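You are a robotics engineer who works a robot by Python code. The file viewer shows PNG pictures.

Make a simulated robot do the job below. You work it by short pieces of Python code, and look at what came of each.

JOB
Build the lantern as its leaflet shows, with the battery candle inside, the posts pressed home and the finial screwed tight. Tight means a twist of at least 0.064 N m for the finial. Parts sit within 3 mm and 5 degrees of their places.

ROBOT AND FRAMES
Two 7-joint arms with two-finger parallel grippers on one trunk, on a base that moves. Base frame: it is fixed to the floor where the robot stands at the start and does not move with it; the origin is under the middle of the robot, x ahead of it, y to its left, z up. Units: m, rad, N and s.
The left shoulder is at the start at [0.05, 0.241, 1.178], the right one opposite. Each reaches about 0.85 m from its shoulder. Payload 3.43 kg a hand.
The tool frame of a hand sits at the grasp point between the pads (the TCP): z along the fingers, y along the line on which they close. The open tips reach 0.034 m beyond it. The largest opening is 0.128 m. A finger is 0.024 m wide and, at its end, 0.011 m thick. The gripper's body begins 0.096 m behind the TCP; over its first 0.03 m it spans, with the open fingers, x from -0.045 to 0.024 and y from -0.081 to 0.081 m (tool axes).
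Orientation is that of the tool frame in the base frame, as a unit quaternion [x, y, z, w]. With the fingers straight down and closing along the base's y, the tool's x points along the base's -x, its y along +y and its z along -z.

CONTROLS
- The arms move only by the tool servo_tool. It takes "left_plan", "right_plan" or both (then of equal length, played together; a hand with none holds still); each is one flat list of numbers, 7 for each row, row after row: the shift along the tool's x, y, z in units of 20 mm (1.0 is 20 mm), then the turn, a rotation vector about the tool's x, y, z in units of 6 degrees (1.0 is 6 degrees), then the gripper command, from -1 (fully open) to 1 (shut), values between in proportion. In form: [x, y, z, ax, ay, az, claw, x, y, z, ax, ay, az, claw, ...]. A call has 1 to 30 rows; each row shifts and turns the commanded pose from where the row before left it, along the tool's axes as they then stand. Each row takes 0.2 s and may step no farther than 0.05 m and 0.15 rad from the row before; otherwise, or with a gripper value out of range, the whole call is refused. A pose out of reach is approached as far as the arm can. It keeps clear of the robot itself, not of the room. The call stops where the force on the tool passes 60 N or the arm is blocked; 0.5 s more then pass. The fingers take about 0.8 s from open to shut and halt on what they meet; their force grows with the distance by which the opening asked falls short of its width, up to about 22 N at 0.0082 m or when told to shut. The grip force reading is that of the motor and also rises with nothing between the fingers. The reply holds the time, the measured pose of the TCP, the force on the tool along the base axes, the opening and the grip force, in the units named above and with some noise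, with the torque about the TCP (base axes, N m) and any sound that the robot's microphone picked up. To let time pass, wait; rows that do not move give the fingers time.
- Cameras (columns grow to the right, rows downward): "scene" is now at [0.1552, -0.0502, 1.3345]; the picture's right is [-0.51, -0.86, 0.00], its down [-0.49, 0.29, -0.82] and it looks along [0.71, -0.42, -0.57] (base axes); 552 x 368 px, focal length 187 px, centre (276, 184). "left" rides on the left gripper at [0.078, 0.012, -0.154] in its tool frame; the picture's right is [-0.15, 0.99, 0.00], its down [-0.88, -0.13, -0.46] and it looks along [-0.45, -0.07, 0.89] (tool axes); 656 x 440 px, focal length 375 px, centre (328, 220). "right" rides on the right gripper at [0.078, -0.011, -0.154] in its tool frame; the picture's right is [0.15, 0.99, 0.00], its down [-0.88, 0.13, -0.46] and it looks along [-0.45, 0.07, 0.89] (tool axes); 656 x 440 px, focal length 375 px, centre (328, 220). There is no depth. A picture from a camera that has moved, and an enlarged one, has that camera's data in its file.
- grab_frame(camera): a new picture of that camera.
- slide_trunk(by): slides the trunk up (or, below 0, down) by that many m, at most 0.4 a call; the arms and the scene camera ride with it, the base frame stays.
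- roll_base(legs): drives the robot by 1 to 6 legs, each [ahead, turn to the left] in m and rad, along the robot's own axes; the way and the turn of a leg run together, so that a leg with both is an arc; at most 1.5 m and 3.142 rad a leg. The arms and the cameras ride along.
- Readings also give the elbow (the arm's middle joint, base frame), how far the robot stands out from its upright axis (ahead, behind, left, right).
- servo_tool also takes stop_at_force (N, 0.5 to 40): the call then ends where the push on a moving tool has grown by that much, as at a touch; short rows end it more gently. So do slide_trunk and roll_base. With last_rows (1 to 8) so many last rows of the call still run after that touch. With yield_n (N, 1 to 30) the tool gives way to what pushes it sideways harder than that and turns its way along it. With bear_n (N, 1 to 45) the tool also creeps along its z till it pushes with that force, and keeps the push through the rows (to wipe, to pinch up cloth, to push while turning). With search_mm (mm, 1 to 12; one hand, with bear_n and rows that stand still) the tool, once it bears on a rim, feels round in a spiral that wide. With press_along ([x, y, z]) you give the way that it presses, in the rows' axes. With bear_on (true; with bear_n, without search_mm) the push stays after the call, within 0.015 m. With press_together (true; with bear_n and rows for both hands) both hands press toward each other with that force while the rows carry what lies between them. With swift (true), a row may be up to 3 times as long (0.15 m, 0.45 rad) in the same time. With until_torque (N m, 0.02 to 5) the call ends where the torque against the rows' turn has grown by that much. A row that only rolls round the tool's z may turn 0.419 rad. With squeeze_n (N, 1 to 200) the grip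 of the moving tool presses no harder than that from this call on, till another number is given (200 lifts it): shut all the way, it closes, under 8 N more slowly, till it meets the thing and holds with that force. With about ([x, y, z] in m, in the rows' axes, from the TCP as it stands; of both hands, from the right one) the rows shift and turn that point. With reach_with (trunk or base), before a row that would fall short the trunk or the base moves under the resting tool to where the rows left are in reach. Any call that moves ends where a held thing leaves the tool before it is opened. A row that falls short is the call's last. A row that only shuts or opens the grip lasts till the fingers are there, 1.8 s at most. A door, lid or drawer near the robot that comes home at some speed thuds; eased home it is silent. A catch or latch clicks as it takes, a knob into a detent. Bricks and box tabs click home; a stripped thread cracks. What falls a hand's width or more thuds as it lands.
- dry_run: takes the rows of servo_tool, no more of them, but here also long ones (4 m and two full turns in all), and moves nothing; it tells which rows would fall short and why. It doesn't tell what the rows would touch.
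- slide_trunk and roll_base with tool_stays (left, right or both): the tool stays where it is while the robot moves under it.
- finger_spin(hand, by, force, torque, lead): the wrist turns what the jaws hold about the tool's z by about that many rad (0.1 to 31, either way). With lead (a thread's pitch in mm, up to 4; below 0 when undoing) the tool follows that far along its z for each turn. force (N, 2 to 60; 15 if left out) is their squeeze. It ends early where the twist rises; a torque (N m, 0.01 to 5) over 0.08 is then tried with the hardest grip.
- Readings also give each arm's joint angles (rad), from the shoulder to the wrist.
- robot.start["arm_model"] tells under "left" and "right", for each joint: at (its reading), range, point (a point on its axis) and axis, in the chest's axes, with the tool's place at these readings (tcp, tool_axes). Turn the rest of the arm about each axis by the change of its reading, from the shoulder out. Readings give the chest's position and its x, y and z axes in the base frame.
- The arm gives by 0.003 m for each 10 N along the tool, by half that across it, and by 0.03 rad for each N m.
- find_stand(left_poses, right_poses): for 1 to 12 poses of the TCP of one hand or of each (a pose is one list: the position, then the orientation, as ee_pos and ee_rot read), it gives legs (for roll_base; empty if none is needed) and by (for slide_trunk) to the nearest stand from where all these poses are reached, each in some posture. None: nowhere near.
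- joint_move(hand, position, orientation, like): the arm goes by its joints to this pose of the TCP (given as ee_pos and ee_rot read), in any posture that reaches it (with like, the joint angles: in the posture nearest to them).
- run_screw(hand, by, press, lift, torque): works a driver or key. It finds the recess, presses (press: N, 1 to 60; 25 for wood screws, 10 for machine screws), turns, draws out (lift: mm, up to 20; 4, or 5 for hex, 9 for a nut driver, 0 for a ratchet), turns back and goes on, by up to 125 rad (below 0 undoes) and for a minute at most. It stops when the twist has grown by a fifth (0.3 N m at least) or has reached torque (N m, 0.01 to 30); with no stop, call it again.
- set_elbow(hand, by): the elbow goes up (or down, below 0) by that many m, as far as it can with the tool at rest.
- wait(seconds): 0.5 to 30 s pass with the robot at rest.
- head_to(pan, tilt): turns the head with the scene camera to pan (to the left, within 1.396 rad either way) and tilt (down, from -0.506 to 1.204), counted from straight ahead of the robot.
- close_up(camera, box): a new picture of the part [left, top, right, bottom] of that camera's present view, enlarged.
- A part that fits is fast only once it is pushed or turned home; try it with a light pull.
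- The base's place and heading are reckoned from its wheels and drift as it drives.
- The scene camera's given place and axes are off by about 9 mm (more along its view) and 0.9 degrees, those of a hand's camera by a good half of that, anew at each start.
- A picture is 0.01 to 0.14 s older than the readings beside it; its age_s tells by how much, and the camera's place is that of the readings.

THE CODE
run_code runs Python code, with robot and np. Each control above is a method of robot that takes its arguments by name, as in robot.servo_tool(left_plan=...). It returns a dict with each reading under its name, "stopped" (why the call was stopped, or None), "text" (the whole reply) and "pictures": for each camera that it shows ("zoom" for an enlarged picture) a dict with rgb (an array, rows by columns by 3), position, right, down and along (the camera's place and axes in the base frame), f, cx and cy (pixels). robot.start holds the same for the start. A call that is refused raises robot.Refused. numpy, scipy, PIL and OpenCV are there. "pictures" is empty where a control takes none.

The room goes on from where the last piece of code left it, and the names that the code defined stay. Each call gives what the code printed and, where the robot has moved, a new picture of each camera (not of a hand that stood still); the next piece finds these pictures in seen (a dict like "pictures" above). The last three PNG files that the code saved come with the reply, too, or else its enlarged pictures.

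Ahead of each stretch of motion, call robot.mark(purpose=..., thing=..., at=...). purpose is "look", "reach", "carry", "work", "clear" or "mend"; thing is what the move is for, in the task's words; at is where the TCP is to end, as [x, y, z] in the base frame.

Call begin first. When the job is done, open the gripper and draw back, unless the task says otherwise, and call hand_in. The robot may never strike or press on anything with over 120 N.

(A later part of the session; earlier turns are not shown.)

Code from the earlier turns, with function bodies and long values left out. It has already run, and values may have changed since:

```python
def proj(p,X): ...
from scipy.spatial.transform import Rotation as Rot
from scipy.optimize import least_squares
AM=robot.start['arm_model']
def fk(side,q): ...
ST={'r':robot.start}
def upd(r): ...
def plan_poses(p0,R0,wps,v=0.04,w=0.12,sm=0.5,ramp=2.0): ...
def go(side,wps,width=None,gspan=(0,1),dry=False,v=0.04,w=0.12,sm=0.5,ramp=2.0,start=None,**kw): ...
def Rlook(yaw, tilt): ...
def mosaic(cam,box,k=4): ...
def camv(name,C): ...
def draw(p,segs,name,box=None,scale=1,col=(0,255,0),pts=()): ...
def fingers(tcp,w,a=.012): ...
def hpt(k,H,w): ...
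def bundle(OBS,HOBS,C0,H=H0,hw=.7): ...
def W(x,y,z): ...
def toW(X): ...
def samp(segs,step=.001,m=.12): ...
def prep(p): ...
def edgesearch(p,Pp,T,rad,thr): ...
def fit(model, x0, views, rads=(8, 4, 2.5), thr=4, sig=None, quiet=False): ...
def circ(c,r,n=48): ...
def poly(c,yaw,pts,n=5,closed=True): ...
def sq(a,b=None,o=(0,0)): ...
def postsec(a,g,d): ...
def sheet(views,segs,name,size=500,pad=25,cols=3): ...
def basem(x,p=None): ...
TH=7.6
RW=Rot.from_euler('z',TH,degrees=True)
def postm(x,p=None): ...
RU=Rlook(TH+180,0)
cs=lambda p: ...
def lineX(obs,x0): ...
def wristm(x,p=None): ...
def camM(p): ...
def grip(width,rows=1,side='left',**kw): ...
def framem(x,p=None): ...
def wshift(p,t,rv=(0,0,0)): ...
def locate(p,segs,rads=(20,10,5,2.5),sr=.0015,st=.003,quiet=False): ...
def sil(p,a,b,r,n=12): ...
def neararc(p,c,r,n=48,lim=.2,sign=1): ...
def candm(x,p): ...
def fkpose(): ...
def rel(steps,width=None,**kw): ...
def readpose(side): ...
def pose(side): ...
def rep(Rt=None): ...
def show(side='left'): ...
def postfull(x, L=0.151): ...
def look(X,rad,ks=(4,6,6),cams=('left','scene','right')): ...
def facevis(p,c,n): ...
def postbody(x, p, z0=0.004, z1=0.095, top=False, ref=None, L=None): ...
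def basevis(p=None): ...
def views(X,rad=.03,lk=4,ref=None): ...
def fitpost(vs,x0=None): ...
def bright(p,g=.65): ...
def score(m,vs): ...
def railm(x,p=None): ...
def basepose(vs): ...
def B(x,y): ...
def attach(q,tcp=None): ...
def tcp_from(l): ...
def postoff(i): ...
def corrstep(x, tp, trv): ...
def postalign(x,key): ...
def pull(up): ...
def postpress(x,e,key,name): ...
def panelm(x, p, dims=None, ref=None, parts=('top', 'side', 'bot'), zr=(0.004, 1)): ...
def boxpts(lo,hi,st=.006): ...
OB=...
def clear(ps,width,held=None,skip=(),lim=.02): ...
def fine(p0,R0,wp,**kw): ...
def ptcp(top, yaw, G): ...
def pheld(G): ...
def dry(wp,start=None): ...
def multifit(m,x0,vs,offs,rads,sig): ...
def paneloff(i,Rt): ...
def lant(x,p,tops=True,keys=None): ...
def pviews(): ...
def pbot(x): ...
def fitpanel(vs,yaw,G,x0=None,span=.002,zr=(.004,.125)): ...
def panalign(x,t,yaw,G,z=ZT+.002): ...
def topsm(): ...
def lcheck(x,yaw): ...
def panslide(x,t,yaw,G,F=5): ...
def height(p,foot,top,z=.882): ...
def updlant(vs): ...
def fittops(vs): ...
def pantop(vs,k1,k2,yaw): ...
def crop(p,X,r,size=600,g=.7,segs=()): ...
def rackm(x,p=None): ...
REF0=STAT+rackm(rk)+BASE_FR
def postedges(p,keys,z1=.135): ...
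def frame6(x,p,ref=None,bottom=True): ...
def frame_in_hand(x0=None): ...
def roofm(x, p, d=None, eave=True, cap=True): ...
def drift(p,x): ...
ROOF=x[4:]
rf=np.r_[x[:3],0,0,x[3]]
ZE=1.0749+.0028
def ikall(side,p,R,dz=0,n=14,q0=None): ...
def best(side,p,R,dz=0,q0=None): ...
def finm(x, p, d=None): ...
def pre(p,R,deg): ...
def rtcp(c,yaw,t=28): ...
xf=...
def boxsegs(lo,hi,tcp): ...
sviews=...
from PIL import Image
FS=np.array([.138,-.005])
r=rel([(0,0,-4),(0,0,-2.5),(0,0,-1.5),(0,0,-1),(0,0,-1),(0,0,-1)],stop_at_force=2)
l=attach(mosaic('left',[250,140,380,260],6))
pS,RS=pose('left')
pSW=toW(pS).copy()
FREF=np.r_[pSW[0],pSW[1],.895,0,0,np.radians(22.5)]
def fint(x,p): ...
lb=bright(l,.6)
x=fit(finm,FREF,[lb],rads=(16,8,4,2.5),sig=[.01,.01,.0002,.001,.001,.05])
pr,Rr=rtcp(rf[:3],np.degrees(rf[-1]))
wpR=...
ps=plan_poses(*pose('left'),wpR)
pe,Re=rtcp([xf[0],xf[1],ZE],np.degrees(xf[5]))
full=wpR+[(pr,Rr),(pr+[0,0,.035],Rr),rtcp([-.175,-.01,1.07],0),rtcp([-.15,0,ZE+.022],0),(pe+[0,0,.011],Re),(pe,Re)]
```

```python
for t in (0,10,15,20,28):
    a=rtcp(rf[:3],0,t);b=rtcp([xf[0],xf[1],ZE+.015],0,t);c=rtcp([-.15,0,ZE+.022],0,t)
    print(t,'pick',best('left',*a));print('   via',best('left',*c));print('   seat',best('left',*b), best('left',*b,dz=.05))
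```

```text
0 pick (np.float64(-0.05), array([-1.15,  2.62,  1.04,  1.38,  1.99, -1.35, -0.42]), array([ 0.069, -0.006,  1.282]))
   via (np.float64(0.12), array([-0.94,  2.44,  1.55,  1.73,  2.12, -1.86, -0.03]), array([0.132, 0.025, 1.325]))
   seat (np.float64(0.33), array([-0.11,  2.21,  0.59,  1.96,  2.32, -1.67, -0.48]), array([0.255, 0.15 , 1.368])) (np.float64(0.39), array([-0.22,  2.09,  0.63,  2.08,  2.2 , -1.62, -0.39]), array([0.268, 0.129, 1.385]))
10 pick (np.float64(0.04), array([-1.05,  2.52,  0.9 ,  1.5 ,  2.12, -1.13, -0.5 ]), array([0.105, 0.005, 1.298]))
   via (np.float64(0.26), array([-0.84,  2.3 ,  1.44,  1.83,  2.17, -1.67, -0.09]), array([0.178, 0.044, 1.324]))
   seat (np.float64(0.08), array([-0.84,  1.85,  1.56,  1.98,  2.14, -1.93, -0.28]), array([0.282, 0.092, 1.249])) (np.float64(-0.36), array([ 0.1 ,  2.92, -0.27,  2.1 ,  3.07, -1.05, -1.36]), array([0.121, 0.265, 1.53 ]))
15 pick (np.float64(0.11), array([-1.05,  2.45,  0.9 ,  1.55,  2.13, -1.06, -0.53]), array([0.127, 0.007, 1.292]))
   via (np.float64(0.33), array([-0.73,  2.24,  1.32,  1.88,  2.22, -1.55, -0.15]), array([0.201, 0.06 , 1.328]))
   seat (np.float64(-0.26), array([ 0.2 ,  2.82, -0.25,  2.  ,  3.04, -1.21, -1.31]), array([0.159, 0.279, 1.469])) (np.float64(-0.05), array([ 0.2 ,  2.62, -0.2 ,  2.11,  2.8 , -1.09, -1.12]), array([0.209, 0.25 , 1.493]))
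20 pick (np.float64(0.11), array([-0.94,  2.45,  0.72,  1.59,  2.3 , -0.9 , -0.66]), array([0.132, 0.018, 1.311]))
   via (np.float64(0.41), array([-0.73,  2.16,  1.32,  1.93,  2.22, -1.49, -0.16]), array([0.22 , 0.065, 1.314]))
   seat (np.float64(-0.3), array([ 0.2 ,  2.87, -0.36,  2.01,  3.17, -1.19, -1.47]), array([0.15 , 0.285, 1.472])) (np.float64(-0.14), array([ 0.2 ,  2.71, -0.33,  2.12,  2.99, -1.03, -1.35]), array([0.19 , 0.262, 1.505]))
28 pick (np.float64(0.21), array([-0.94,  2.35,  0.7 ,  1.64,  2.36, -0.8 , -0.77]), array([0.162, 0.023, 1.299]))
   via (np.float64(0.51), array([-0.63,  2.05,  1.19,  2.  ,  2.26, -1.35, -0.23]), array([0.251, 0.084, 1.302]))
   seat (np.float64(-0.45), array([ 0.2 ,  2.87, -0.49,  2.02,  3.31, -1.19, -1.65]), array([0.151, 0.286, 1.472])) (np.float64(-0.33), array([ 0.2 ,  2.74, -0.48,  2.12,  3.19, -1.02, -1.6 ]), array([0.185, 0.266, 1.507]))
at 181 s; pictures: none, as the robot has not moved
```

```python
def ikw(p,R,dz=0,js=np.linspace(-1.15,2.0,22),q0=None,side='left'):
    r=ST['r'];Rc=np.array(r['chest axes']).T;pc=Rc.T@(p-np.array(r['chest position'])-[0,0,dz]);Rt=Rc.T@R.as_matrix();rg=np.array(AM[side]['range']);out=[]
    q=np.array(r[side+'_joint angles']) if q0 is None else np.array(q0)
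    for j1 in js:
      for qs in (q[1:],[1.8,1.2,2,2,-1.6,-.2],[2.4,0,2,2.4,-1.3,-.7],[1.2,.5,2.2,1.5,-1.6,-.2]):
        def f_(y):
            t,Rk,_=fk(side,np.r_[j1,y]);return np.r_[t-pc,.2*Rot.from_matrix(Rk@Rt.T).as_rotvec()]
        s=least_squares(f_,qs)
        if np.abs(s.fun).max()<1e-4:
            qq=np.r_[j1,s.x];m=np.minimum(qq-rg[:,0],rg[:,1]-qq).min();P=fk(side,qq)[2];g=lambda v:toW(np.array(r['chest position'])+[0,0,dz]+Rc@v)
            if m>0 and not any(np.abs(qq-o[1]).max()<.01 for o in out): out.append((m,qq,g(P[3]),g(P[5])))
    return out
b=rtcp([xf[0],xf[1],ZE+.015],0,28)
for o in ikw(*b): print(round(o[0],2),o[1].round(2),o[2].round(3),o[3].round(3))
```

```text
0.0 [-1.15  1.61  1.88  2.02  2.2  -1.77 -0.42] [0.321 0.134 1.196] [0.124 0.    1.381]
0.15 [-1.    1.61  1.73  2.02  2.2  -1.77 -0.42] [0.321 0.135 1.197] [0.124 0.    1.381]
0.25 [-0.85  1.61  1.58  2.02  2.2  -1.76 -0.43] [0.322 0.136 1.198] [0.124 0.    1.381]
0.25 [-0.7   1.61  1.42  2.02  2.21 -1.76 -0.43] [0.322 0.136 1.199] [0.124 0.    1.381]
0.25 [-0.55  1.61  1.27  2.02  2.21 -1.75 -0.43] [0.322 0.137 1.201] [0.124 0.    1.381]
0.26 [-0.4   1.61  1.12  2.02  2.21 -1.75 -0.44] [0.323 0.138 1.202] [0.124 0.    1.381]
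0.27 [-0.25  1.61  0.96  2.02  2.22 -1.74 -0.44] [0.323 0.14  1.204] [0.124 0.    1.381]
0.27 [-0.1   1.62  0.81  2.02  2.22 -1.73 -0.45] [0.324 0.141 1.206] [0.124 0.    1.381]
0.28 [ 0.05  1.63  0.65  2.02  2.23 -1.73 -0.45] [0.325 0.143 1.208] [0.124 0.    1.381]
0.3 [ 0.2   1.64  0.49  2.02  2.24 -1.71 -0.46] [0.326 0.146 1.212] [0.124 0.    1.381]
0.32 [ 0.35  1.67  0.31  2.02  2.25 -1.68 -0.49] [0.328 0.152 1.22 ] [0.124 0.    1.381]
0.36 [ 0.5   2.05 -0.09  2.02  2.5  -1.41 -0.77] [0.322 0.216 1.312] [0.124 0.    1.381]
0.42 [ 0.5   1.79  0.09  2.02  2.32 -1.59 -0.57] [0.331 0.173 1.248] [0.124 0.    1.381]
0.06 [ 0.95  1.35 -0.08  2.02  2.11 -1.95 -0.3 ] [0.296 0.097 1.153] [0.124 0.    1.381]
0.17 [ 1.1   1.47 -0.31  2.02  2.16 -1.84 -0.37] [0.312 0.119 1.178] [0.124 0.    1.381]
0.19 [ 1.25  1.5  -0.48  2.02  2.17 -1.81 -0.39] [0.316 0.125 1.185] [0.124 0.    1.381]
0.21 [ 1.4   1.51 -0.65  2.02  2.18 -1.8  -0.4 ] [0.318 0.128 1.189] [0.124 0.    1.381]
0.22 [ 1.55  1.52 -0.8   2.02  2.19 -1.79 -0.41] [0.319 0.13  1.191] [0.124 0.    1.381]
0.23 [ 1.7   1.53 -0.96  2.02  2.19 -1.78 -0.41] [0.32  0.131 1.193] [0.124 0.    1.381]
0.23 [ 1.85  1.53 -1.11  2.02  2.2  -1.78 -0.41] [0.32  0.133 1.195] [0.124 0.    1.381]
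0.24 [ 2.    1.53 -1.27  2.02  2.2  -1.77 -0.42] [0.321 0.134 1.196] [0.124 0.    1.381]
at 181 s; pictures: none, as the robot has not moved
```

```python
robot.mark(purpose='clear',thing='finial',at=[float(x) for x in W(FS[0],FS[1],.995)])
grip(.048)
lS2=attach(mosaic('left',[250,140,380,260],6))
robot.mark(purpose='reach',thing='roof',at=[float(x) for x in pr])
r=go('left',wpR);rep(Rr)
vs=sviews([W(*rf[:3])+[0,0,.04]],.09)
l=attach(mosaic('left',[100,20,560,330],4))
ims=[crop(v,W(*rf[:3])+[0,0,.06],.05,600,.8,[s[:2] for s in roofm(rf,v)]+fingers(pose('left'),.048)) for v in vs+[l]]
Image.fromarray(np.concatenate(ims,1)).save('a.png')
Image.fromarray(bright(lS2,.6)['rgb']).save('b.png')
```

```text
t 181.8 stop None | F [0.3, -0.3, 0.9] M [0.0, 0.02, 0.0] w 0.0484 gf 0.2 q [0.688, 1.902, -0.883, 2.229, 1.677, -1.285, -0.735] chest [0.5826, 0.1861, 1.178]
t 185.1 stop None | F [-0.4, -0.6, 0.7] M [-0.01, 0.01, 0.01] w 0.0484 gf 0.1 q [1.114, 0.827, -0.754, 1.637, 1.501, -1.611, -0.466] chest [0.5818, 0.1858, 1.1759]
  readW [-0.1695 -0.1436  1.0131] fkW [-0.1712 -0.1436  1.013 ] roterrW [ 0.03 -0.29  0.15] [ 0.02 -0.26 -0.02] elbowW [0.161 0.011 1.093] FW [-0.5 -0.5  0.7]
at 185 s; pictures: scene, left, a.png, b.png
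```

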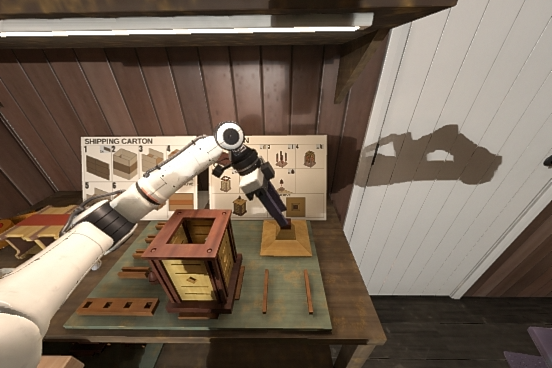

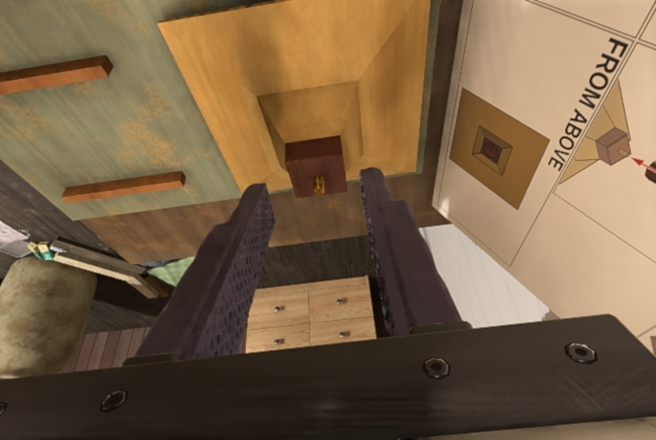

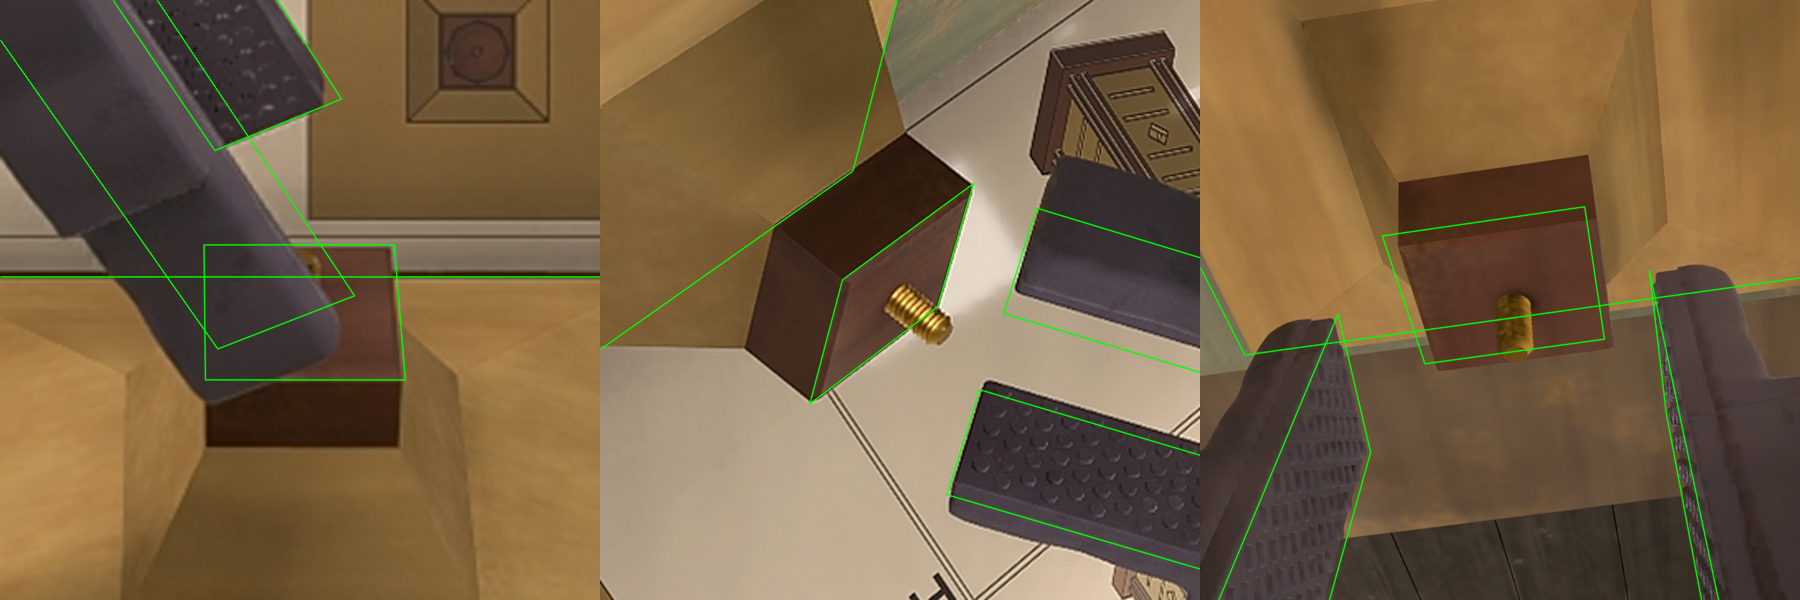

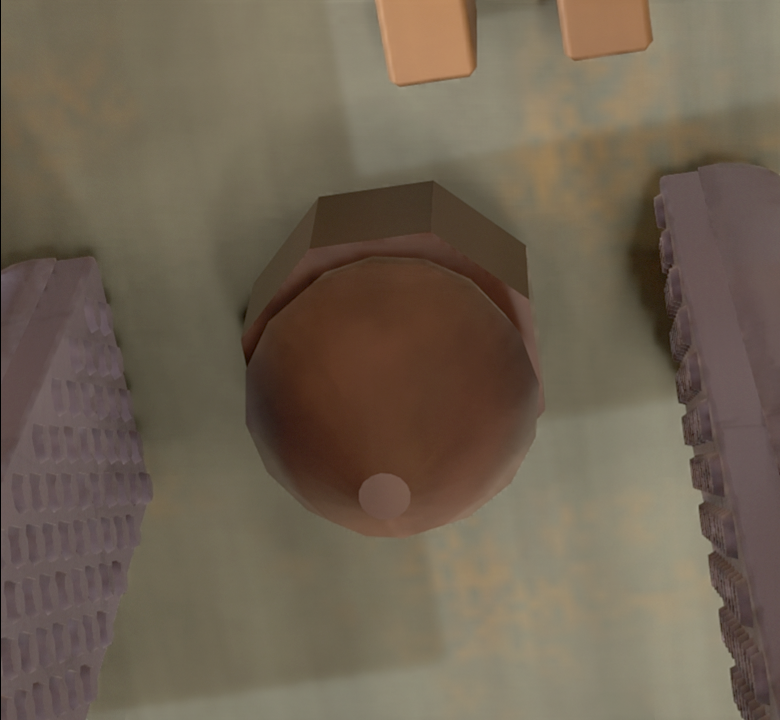

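```python
vs=sviews([W(0,0,1.07),W(.15,0,1.1),W(*rf[:3])+[0,0,.04]],.09,ref=REF0,quiet=False)
xf2=fit(frame6,xf,vs,rads=(8,4,2.5));print((xf2-xf)[:3]*1e3,np.degrees(xf2-xf)[3:])
ims=[crop(v,W(.06,-.02,1.1),.14,800,.9) for v in vs]
Image.fromarray(np.concatenate(ims,1)).save('a.png')
def segbox(a,b,lo,hi):
    P=a+(b-a)*np.linspace(0,1,200)[:,None];return np.linalg.norm(np.maximum(0,np.maximum(np.array(lo)-P,P-np.array(hi))),axis=1).min()
for nm,pp in (('now',pose('left')),('grasp',(pr,Rr))):
    print(nm)
    for o in ikw(*pp): print(round(o[0],2),o[1].round(2),o[2].round(3),o[3].round(3),round(segbox(o[2],o[3],*OB['frame']),3))
```

```text
locate scene dW mm [ 0.16  1.28 -1.14] rot deg [-0.11  0.01 -0.02] n 320 med 0.22
locate right dW mm [ 0.27  0.7  -0.74] rot deg [ 0.01 -0.15 -0.06] n 322 med 0.49
fit [(175, 176, 0.32), (128, 128, 0.41)]
[ 0.0147  0.0072 -0.5127] [0.0053 0.0111 0.0126]
now
0.0 [-1.15  2.2   1.13  1.64  2.07 -1.05 -0.59] [0.19  0.019 1.249] [-0.061 -0.144  1.222] 0.158
0.15 [-1.    2.26  0.91  1.64  2.21 -0.96 -0.66] [0.182 0.024 1.278] [-0.061 -0.144  1.222] 0.165
0.21 [-0.85  2.36  0.66  1.64  2.42 -0.85 -0.79] [0.164 0.033 1.315] [-0.061 -0.144  1.222] 0.167
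0.18 [ 0.95  0.65 -0.43  1.64  1.29 -1.83 -0.51] [0.122 0.014 1.044] [-0.061 -0.144  1.222] 0.018
0.38 [ 1.1   0.82 -0.73  1.64  1.49 -1.63 -0.47] [0.161 0.009 1.089] [-0.061 -0.144  1.222] 0.061
0.52 [ 1.25  0.9  -0.97  1.64  1.61 -1.49 -0.46] [0.178 0.008 1.122] [-0.061 -0.144  1.222] 0.087
0.62 [ 1.4   0.95 -1.19  1.64  1.71 -1.39 -0.47] [0.188 0.009 1.15 ] [-0.061 -0.144  1.222] 0.106
0.71 [ 1.55  0.98 -1.4   1.64  1.79 -1.3  -0.49] [0.193 0.01  1.175] [-0.061 -0.144  1.222] 0.122
0.79 [ 1.7   0.98 -1.6   1.64  1.88 -1.21 -0.51] [0.195 0.012 1.2  ] [-0.061 -0.144  1.222] 0.135
0.76 [ 1.85  0.97 -1.81  1.64  1.97 -1.13 -0.55] [0.194 0.015 1.224] [-0.061 -0.144  1.222] 0.148
0.54 [ 2.    0.94 -2.02  1.64  2.08 -1.05 -0.59] [0.19  0.019 1.25 ] [-0.061 -0.144  1.222] 0.158
grasp
0.0 [-1.15  2.23  1.04  1.64  2.09 -0.95 -0.61] [0.184 0.015 1.25 ] [-0.066 -0.143  1.194] 0.138
0.15 [-1.    2.3   0.81  1.64  2.26 -0.85 -0.7 ] [0.171 0.02  1.282] [-0.066 -0.143  1.194] 0.142
0.13 [-0.85  2.43  0.54  1.64  2.55 -0.73 -0.89] [0.144 0.029 1.323] [-0.066 -0.143  1.194] 0.143
0.33 [ 0.95  0.73 -0.57  1.64  1.36 -1.68 -0.5 ] [0.144 0.018 1.051] [-0.066 -0.143  1.194] 0.025
0.5 [ 1.1   0.85 -0.84  1.64  1.51 -1.51 -0.48] [0.17  0.013 1.09 ] [-0.066 -0.143  1.194] 0.057
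0.62 [ 1.25  0.92 -1.07  1.64  1.62 -1.39 -0.48] [0.183 0.01  1.122] [-0.066 -0.143  1.194] 0.078
0.71 [ 1.4   0.96 -1.28  1.64  1.71 -1.29 -0.49] [0.189 0.01  1.149] [-0.066 -0.143  1.194] 0.094
0.8 [ 1.55  0.97 -1.49  1.64  1.79 -1.2  -0.5 ] [0.192 0.01  1.174] [-0.066 -0.143  1.194] 0.108
0.87 [ 1.7   0.97 -1.69  1.64  1.88 -1.12 -0.53] [0.193 0.011 1.198] [-0.066 -0.143  1.194] 0.121
0.67 [ 1.85  0.95 -1.9   1.64  1.98 -1.04 -0.56] [0.19  0.013 1.223] [-0.066 -0.143  1.194] 0.132
0.45 [ 2.    0.91 -2.11  1.64  2.1  -0.95 -0.62] [0.183 0.016 1.251] [-0.066 -0.143  1.194] 0.139
at 185 s; pictures: a.png
```

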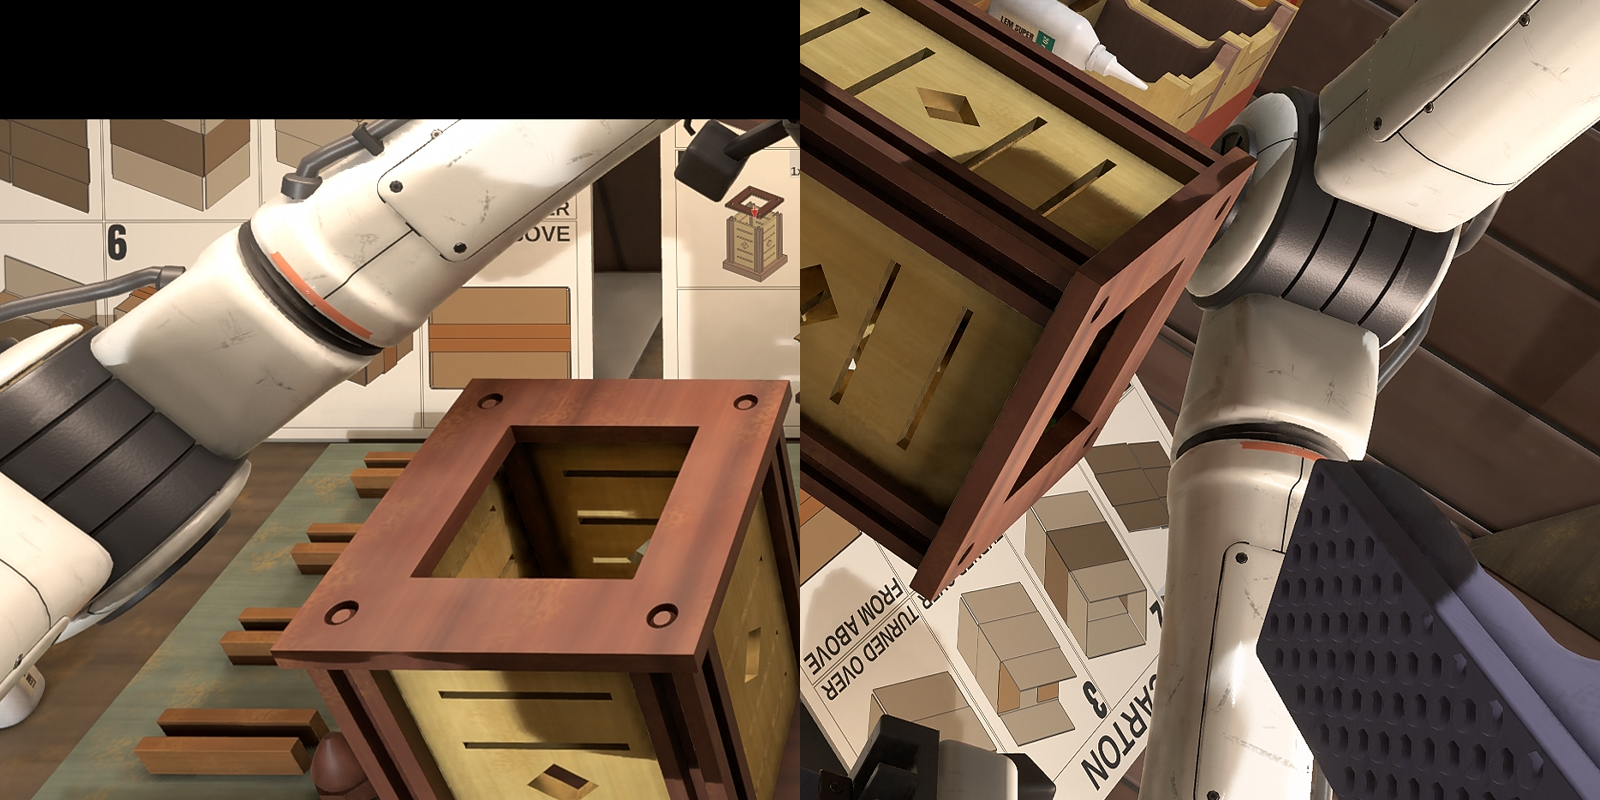

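```python
robot.mark(purpose='reach',thing='roof',at=[float(x) for x in pr])
r=upd(robot.set_elbow(hand='left',by=0.09));show();rep(Rr)
vs=sviews([W(*rf[:3])+[0,0,.04]],.09)
l=attach(mosaic('left',[100,0,560,300],4))
xs=fit(roofm,rf,vs,rads=(8,4,2.5));print('static',xs[:3],np.degrees(xs[3:]))
ll=locate(l,roofm(xs,l),rads=(25,12,6,3),sr=.005,st=.004)
pv,Rv=tcp_from(ll);print('by vision',toW(pv),np.degrees(RW.inv().apply((Rv*Rr.inv()).as_rotvec())),'fk',toW(pose('left')[0]))
ims=[crop(v,W(*rf[:3])+[0,0,.06],.05,600,.8,[s[:2] for s in roofm(xs,v)]+fingers((pv,Rv),.0484)) for v in vs+[ll]]
Image.fromarray(np.concatenate(ims,1)).save('a.png')
```

```text
t 186.6 stop None | F [0.4, 1.6, 0.0] M [0.0, 0.0, 0.0] w 0.0484 gf 0.0 q [1.58, 0.981, -1.445, 1.639, 1.81, -1.271, -0.496] chest [0.5824, 0.1867, 1.1783]
  readW [-0.1699 -0.1431  1.0135] fkW [-0.1702 -0.1433  1.0139] roterrW [ 0.01 -0.15  0.04] [-0.09 -0.13  0.06] elbowW [0.196 0.011 1.179] FW [0.6 1.5 0. ]
fit [(106, 128, 0.26), (115, 128, 0.17)]
static [-0.1904 -0.143   0.9058] [0.0643 0.0395 0.0107]
locate left dW mm [ 2.71  0.87 -1.76] rot deg [0.24 0.14 0.02] n 103 med 0.16
by vision [-0.1677 -0.142   1.0126] [0.1547 0.0128 0.0847] fk [-0.1702 -0.1433  1.0139]
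at 187 s; pictures: scene, a.png
```

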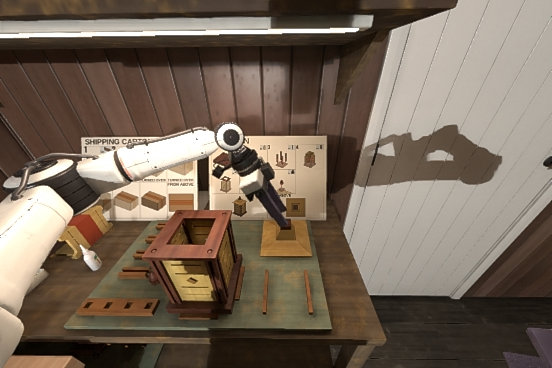

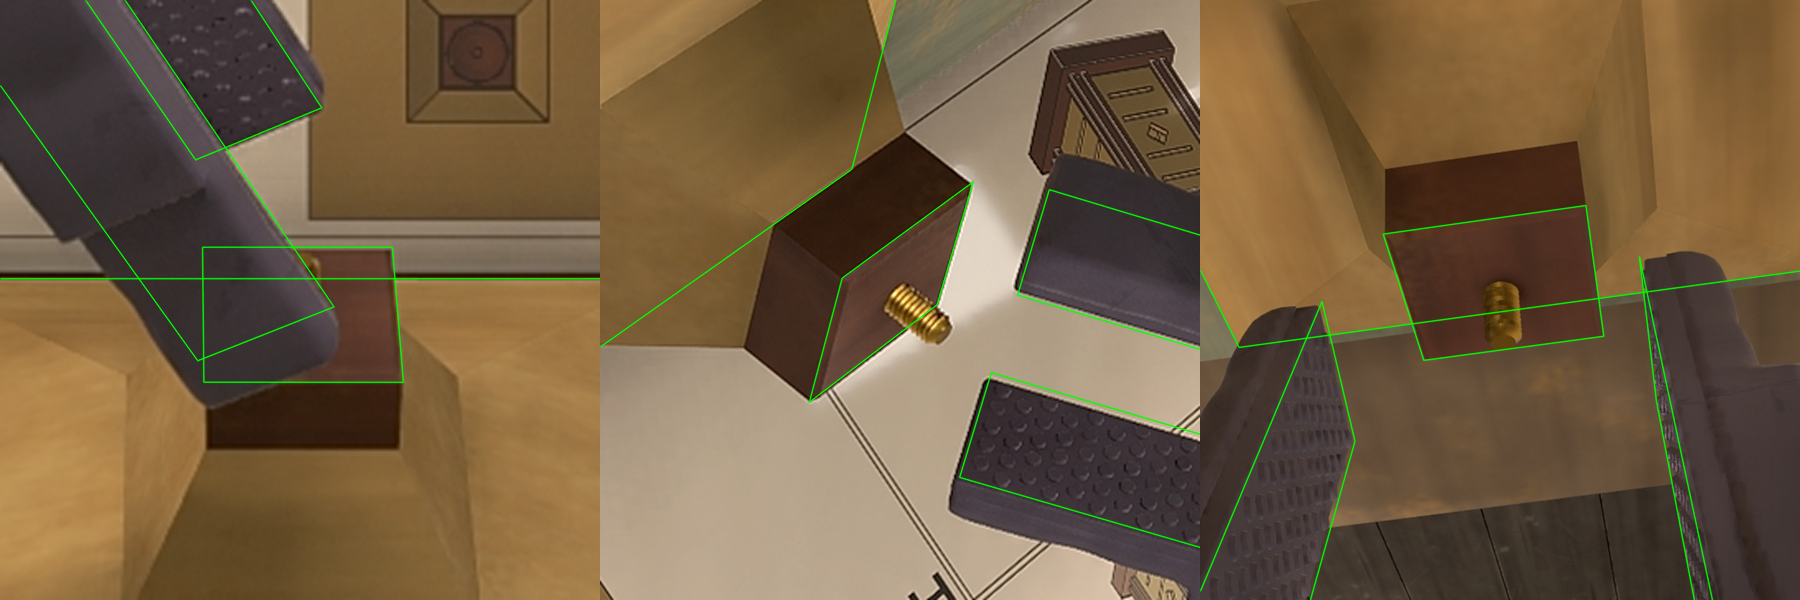

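```python
d=np.array([-8.3,-1.0,-27.0])
r=rel([tuple(d*k) for k in (.3,.4,.22,.08)]);rep(Rr)
l=attach(mosaic('left',[60,0,600,330],4))
ll=locate(l,roofm(xs,l),rads=(30,14,6,3),sr=.005,st=.004)
pv,Rv=tcp_from(ll);print('by vision',toW(pv),np.degrees(RW.inv().apply((Rv*Rr.inv()).as_rotvec())),'fk',toW(pose('left')[0]))
vs=sviews([W(*rf[:3])+[0,0,.04]],.09)
ims=[crop(v,W(*rf[:3])+[0,0,.06],.05,600,.8,[s[:2] for s in roofm(xs,v)]+fingers((pv,Rv),.0484)) for v in vs+[ll]]
Image.fromarray(np.concatenate(ims,1)).save('a.png')
```

```text
t 187.9 stop None | F [0.8, -0.3, -0.7] M [-0.01, 0.02, 0.02] w 0.0484 gf 0.0 q [1.546, 0.96, -1.484, 1.628, 1.787, -1.208, -0.503] chest [0.5824, 0.1867, 1.1787]
  readW [-0.179  -0.146   0.9861] fkW [-0.1786 -0.1449  0.9867] roterrW [ 0.09 -0.3  -0.1 ] [-0.   -0.26  0.06] elbowW [0.19  0.009 1.176] FW [ 0.8 -0.4 -0.7]
locate left dW mm [ 2.68  0.68 -0.9 ] rot deg [ 0.19  0.21 -0.05] n 105 med 0.22
by vision [-0.1762 -0.1438  0.9863] [ 0.1829 -0.0512  0.0052] fk [-0.1786 -0.1449  0.9867]
at 188 s; pictures: scene, left, a.png
```

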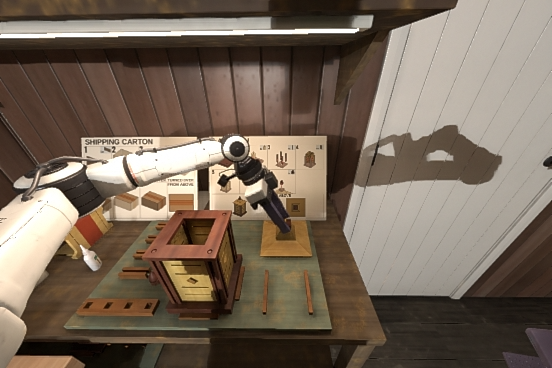

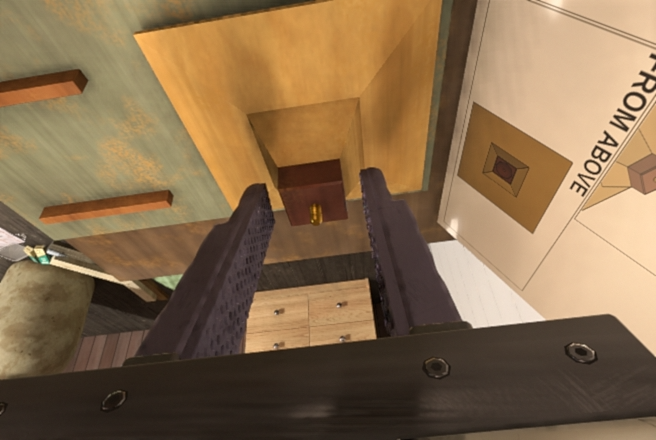

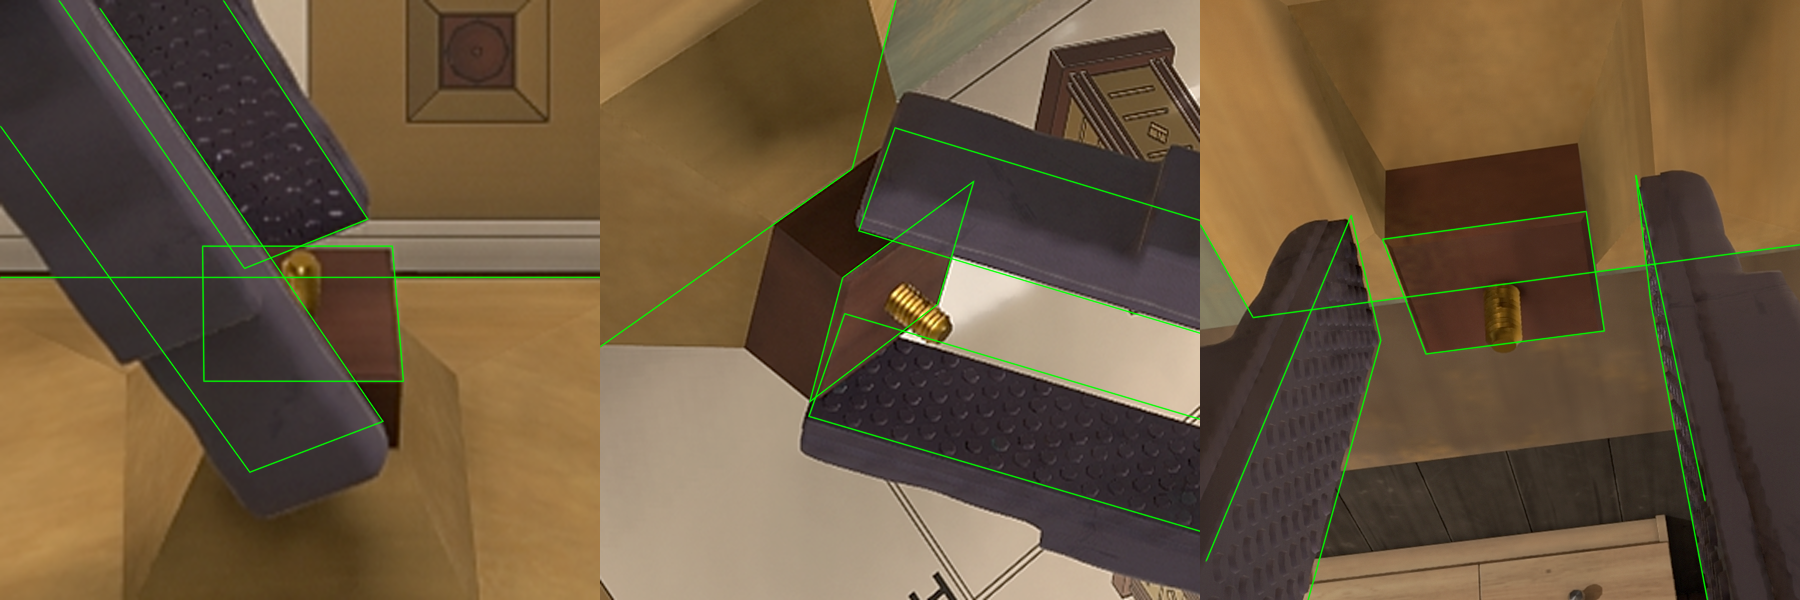

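```python
grip(0);rep(Rr)
vs=sviews([W(*rf[:3])+[0,0,.04]],.09)
eavem=lambda x,p:roofm(x,p,cap=False)
xs2=fit(eavem,xs,vs,rads=(10,5,2.5));print('static',xs2[:3],np.degrees(xs2[3:]))
pg,Rg=pose('left');pgW=toW(pg);off=pgW-xs2[:3];print('off',off)
rheld=Rg.inv().apply(RW.apply(np.r_[boxpts([-.072,-.072,-.004],[.072,.072,0],.006),boxpts([-.036,-.036,-.0105],[.036,.036,-.004],.006)]-off))
Re=Rlook(TH+180-.3,28)
T=lambda c:W(*(np.array(c)+off))
wpC=[(T([-.188,-.14,.945]),Rr),(T([-.178,-.01,1.06]),Rr),(T([-.16,.012,ZE+.024]),Re),(T([-.02,.004,ZE+.022]),Re),(T([xf[0],xf[1],ZE+.014]),Re)]
ps=plan_poses(*pose('left'),wpC,.035);print(len(ps))
clear(fine(*pose('left'),wpC),.032,rheld)
dry(ps)
```

```text
t 188.9 stop None | F [0.3, 0.8, -0.5] M [-0.04, 0.02, -0.03] w 0.0318 gf 21.8 q [1.546, 0.96, -1.484, 1.63, 1.787, -1.208, -0.503] chest [0.5824, 0.1868, 1.1787]
  readW [-0.1791 -0.1459  0.9863] fkW [-0.1788 -0.1441  0.9867] roterrW [ 0.09 -0.3  -0.1 ] [-0.01 -0.27 -0.06] elbowW [0.19  0.009 1.176] FW [ 0.4  0.8 -0.5]
  >> left_mean force: [0.08, 0.07, 0.09]
fit [(87, 96, 0.33), (83, 96, 0.14)]
static [-0.1904 -0.1434  0.9058] [ 0.1164  0.034  -0.0637]
off [ 0.0115 -0.0007  0.0809]
15
  clear: [(('held', 'board'), np.float64(2.8), 0), (('held', 'frame'), np.float64(6.1), 38), (('wrist', 'shelf'), np.float64(7.5), 38), (('held', 'pinFR'), np.float64(12.7), 36), (('held', 'pinBL'), np.float64(13.5), 38), (('held', 'pinFL'), np.float64(13.5), 38), (('held', 'pinBR'), np.float64(14.0), 38), (('held', 'postFR'), np.float64(16.2), 38), (('held', 'postFL'), np.float64(16.3), 38), (('held', 'postBR'), np.float64(16.4), 38), (('held', 'postBL'), np.float64(16.4), 38), (('held', 'rightp'), np.float64(18.3), 37), (('held', 'front'), np.float64(18.9), 38), (('held', 'back'), np.float64(19.0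), 38), (('held', 'leftp'), np.float64(19.3), 38), (('held', 'leaflet'), np.float64(20.0), 0)]
  dry: every row is in reach
at 189 s; pictures: scene, left, 1733_zoom.png, 1734_zoom.png, 1735_zoom.png
```

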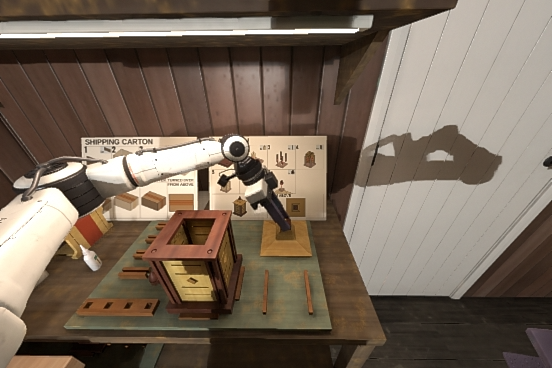

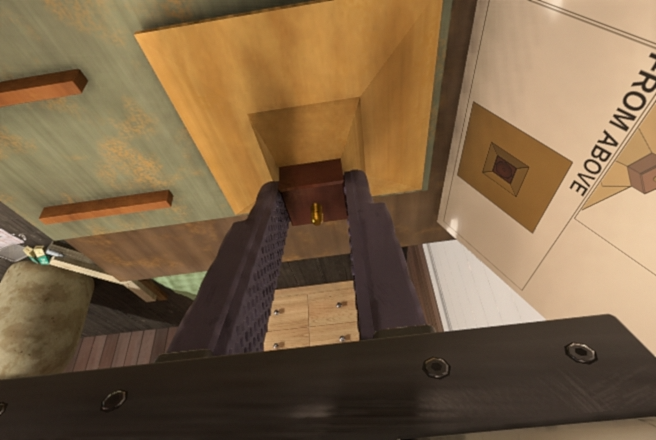

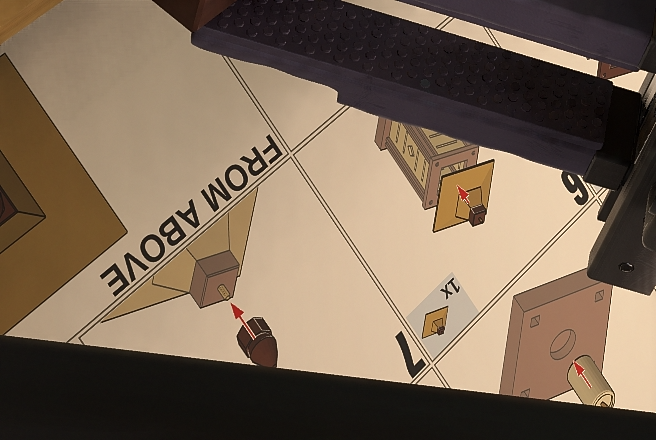

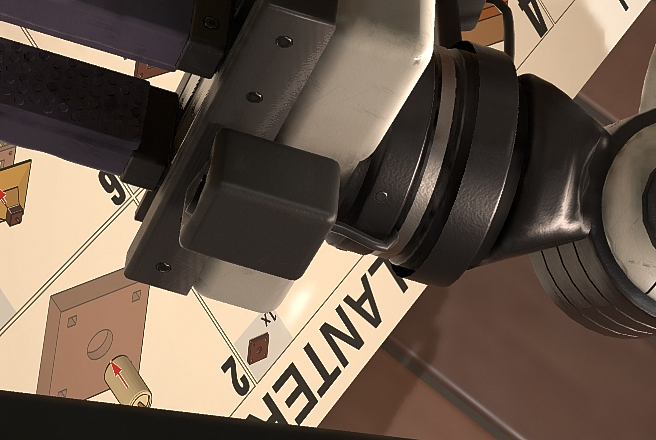

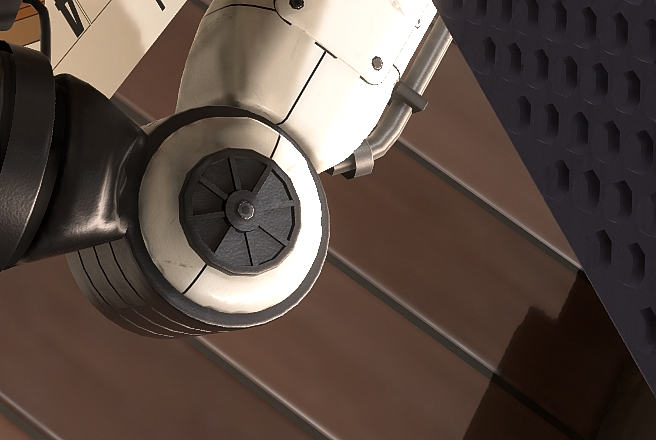

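```python
robot.mark(purpose='carry',thing='roof',at=[float(x) for x in T([xf[0],xf[1],ZE])])
wpC=[(T([-.188,-.14,.945]),Rr),(T([-.178,-.01,1.06]),Rr),(T([-.16,.014,ZE+.026]),Re),(T([-.03,.009,ZE+.024]),Re),(T([xf[0],xf[1]+.003,ZE+.016]),Re)]
r=go('left',wpC,v=.035);rep(Re)
x0=np.r_[toW(pose('left')[0])-off,0,0,np.radians(-.3)]
vs=sviews([W(*x0[:3])+[0,0,.03]],.1,ref=REF0,quiet=False)
offs=[np.array([a,b,c])*.002 for a in (-1,0,1) for b in (-1,0,1) for c in (-1,0,1)]
xr,sc=multifit(roofm,x0,vs,offs[::2],(12,6,2.5),[.01]*3+[.02]*3);print(xr[:3],np.degrees(xr[3:]),sc)
sheet(vs,lambda p:[s[:2] for s in roofm(xr,p)+frame6(xf,p)],'a.png',size=900)
```

```text
t 192.4 stop None | F [0.5, -0.2, -3.1] M [-0.03, -0.03, -0.04] w 0.0318 gf 22.4 q [1.932, 1.531, -1.189, 2.026, 2.204, -1.772, -0.408] chest [0.5824, 0.1866, 1.1781]
  readW [0.0118 0.0033 1.1741] fkW [0.0116 0.0032 1.1744] roterrW [-0.16  0.19  0.07] [-0.07  0.17  0.18] elbowW [0.32  0.135 1.196] FW [ 0.5 -0.3 -3.1]
locate scene dW mm [ 0.19  1.15 -1.06] rot deg [-0.09  0.02 -0.01] n 321 med 0.25
locate right dW mm [ 0.41  1.17 -0.38] rot deg [ 0.01 -0.14 -0.09] n 324 med 0.48
[-0.0014  0.0038  1.0921] [ 0.1028  0.5624 -0.3525] 0.607878581819013
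at 192 s; pictures: scene, left, a.png
```

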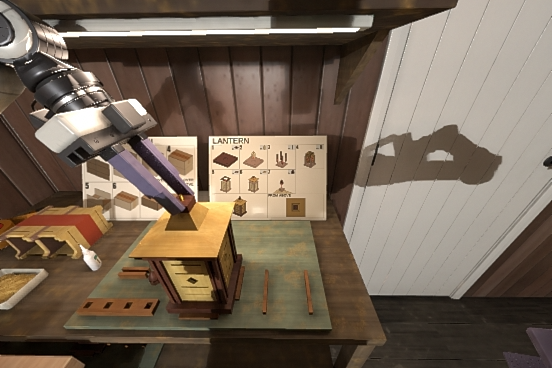

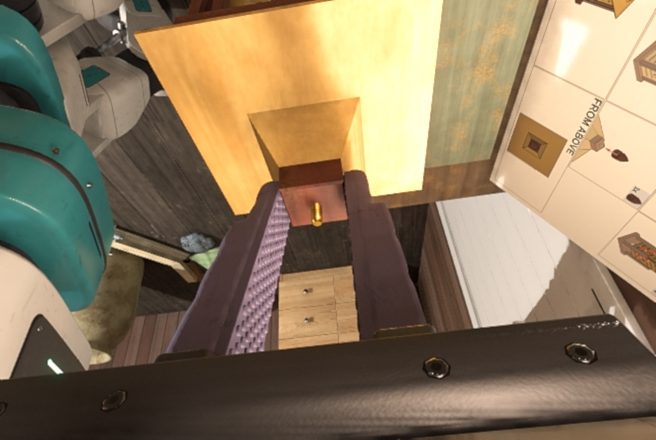

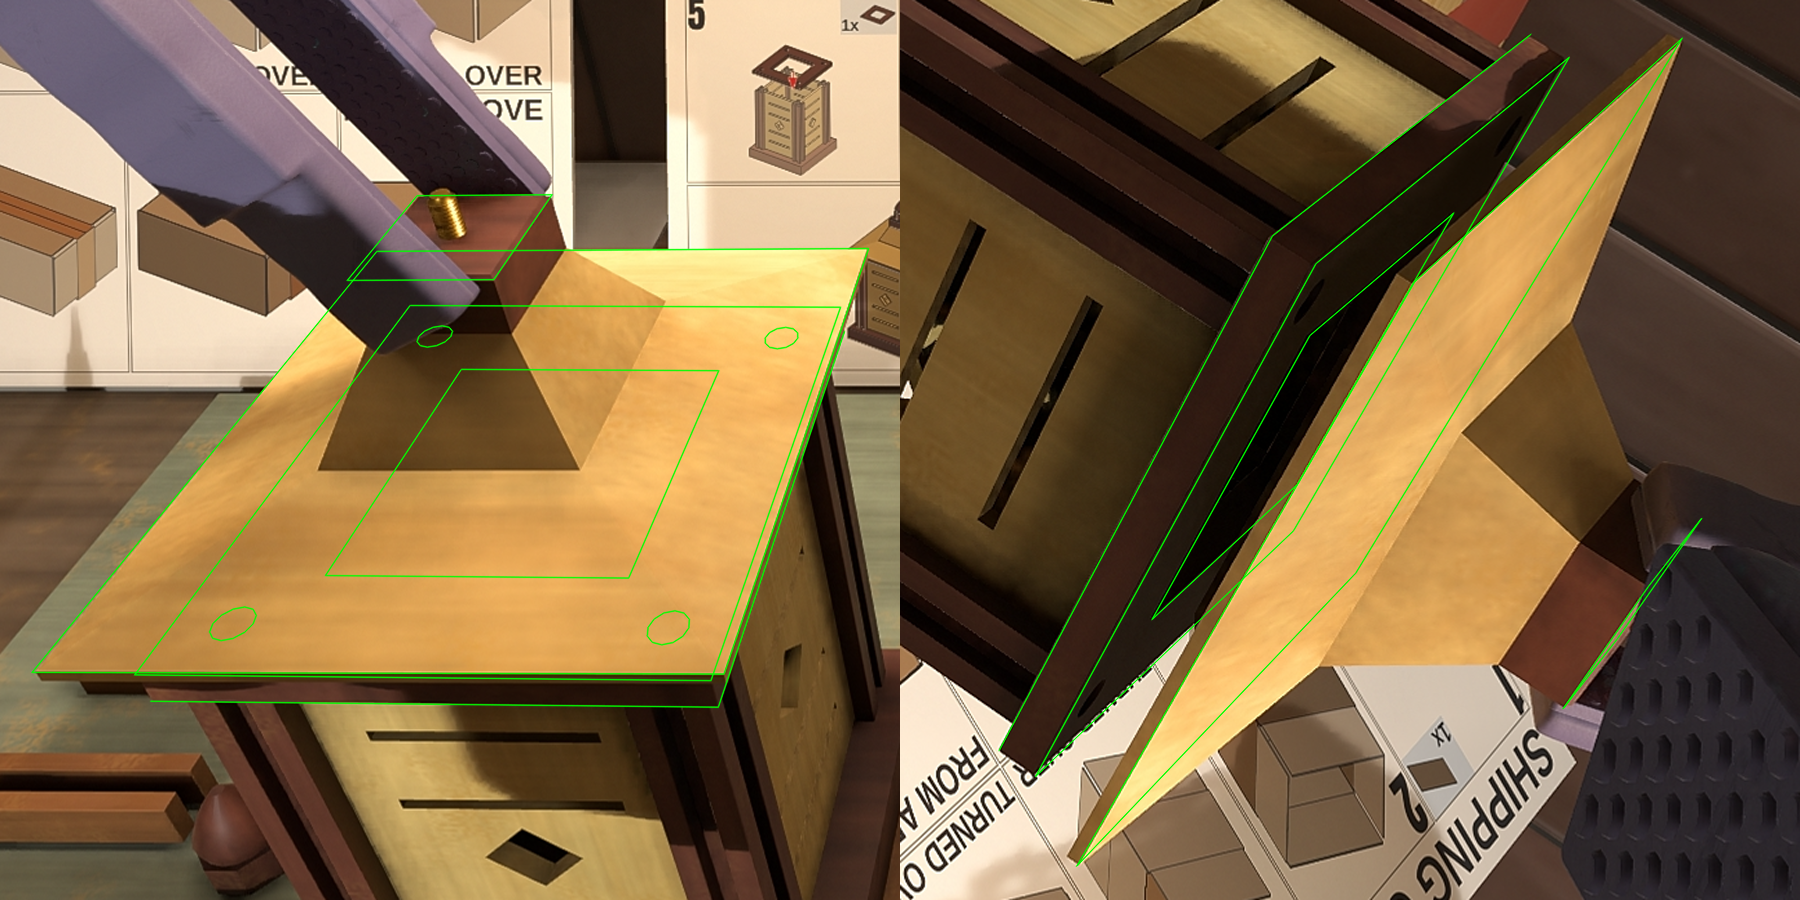

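```python
def framevis(x,p):
    c=W(*x[:3]);R=RW*Rot.from_rotvec(x[3:6]);h=.0635;f_=lambda *v:c+R.apply(v)
    S=[(f_(-h,h,-.009),f_(h,h,-.009),24),(f_(-h,h,-.009),f_(-h,h,-.002),3),(f_(h,h,-.009),f_(h,h,-.002),3)]
    if p['cam']=='right': S+=[(f_(-h,h,-.009),f_(-h,-h,-.009),24),(f_(-h,h,0),f_(-h,-h,0),24),(f_(-h,h,0),f_(h,h,0),24),(f_(-h,-h,-.009),f_(-h,-h,0),4)]
    return S
def roofpose(x0):
    vs=sviews([W(*x0[:3])+[0,0,.03]],.1,ref=REF0)
    vs=[locate(bright(v,.7),REF0+framevis(xf,v),rads=(6,3,2.5),sr=.001,st=.002,quiet=False) for v in vs]
    def m(x,p):
        S=roofm(x,p)
        if p['cam']=='right':
            c=W(*x[:3]);R=RW*Rot.from_rotvec(x[3:6]);h=ROOF[0];f_=lambda *v:c+R.apply(v)
            return [(f_(-h,h,0),f_(h,h,0),24),(f_(-h,h,0),f_(-h,-h,0),24)]+[(f_(a,b,0),f_(a,b,-.0027),3) for a,b in ((h,h),(-h,h),(-h,-h))]
        return S
    x,sc=multifit(m,x0,vs,[np.zeros(3)]+[np.eye(3)[i]*s*.001 for i in range(3) for s in (-1,1)],(8,4,2.5),[.01]*3+[.02]*3)
    f2=fit(framevis,xf,vs,rads=(4,2.5),sig=[.01]*3+[.0005]*3)
    print('roof',(x[:3]*1e3).round(2),np.degrees(x[3:]).round(2),round(sc,2),'frame',(f2[:3]*1e3).round(2),np.degrees(f2[3:]).round(2))
    sheet(vs,lambda p:[s[:2] for s in m(x,p)+framevis(xf,p)],'a.png',size=900)
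    return x,vs
xr,vs=roofpose(xr)
print(xf[:3]*1e3,np.degrees(xf[3:]))
print(corrstep(xr,[xf[0],xf[1],ZE+.009],xf[3:6]))
```

```text
locate scene dW mm [ 0.06  0.58 -0.24] rot deg [-0.07  0.01 -0.  ] n 351 med 0.25
locate right dW mm [-0.3   1.9   1.01] rot deg [-0.06  0.08 -0.1 ] n 423 med 0.44
fit [(30, 30, 0.31), (105, 106, 0.48)]
roof [  -1.6     4.28 1092.56] [ 0.09  0.65 -0.38] 0.73 frame [  -0.51    0.2  1075.11] [ 0.01 -0.06 -0.38]
[  -0.3938    0.2598 1075.1556] [ 0.0027 -0.0527 -0.3824]
[ 0.203  -3.8918 -5.6983 -0.0895 -0.7037 -0.0063]
at 192 s; pictures: a.png
```

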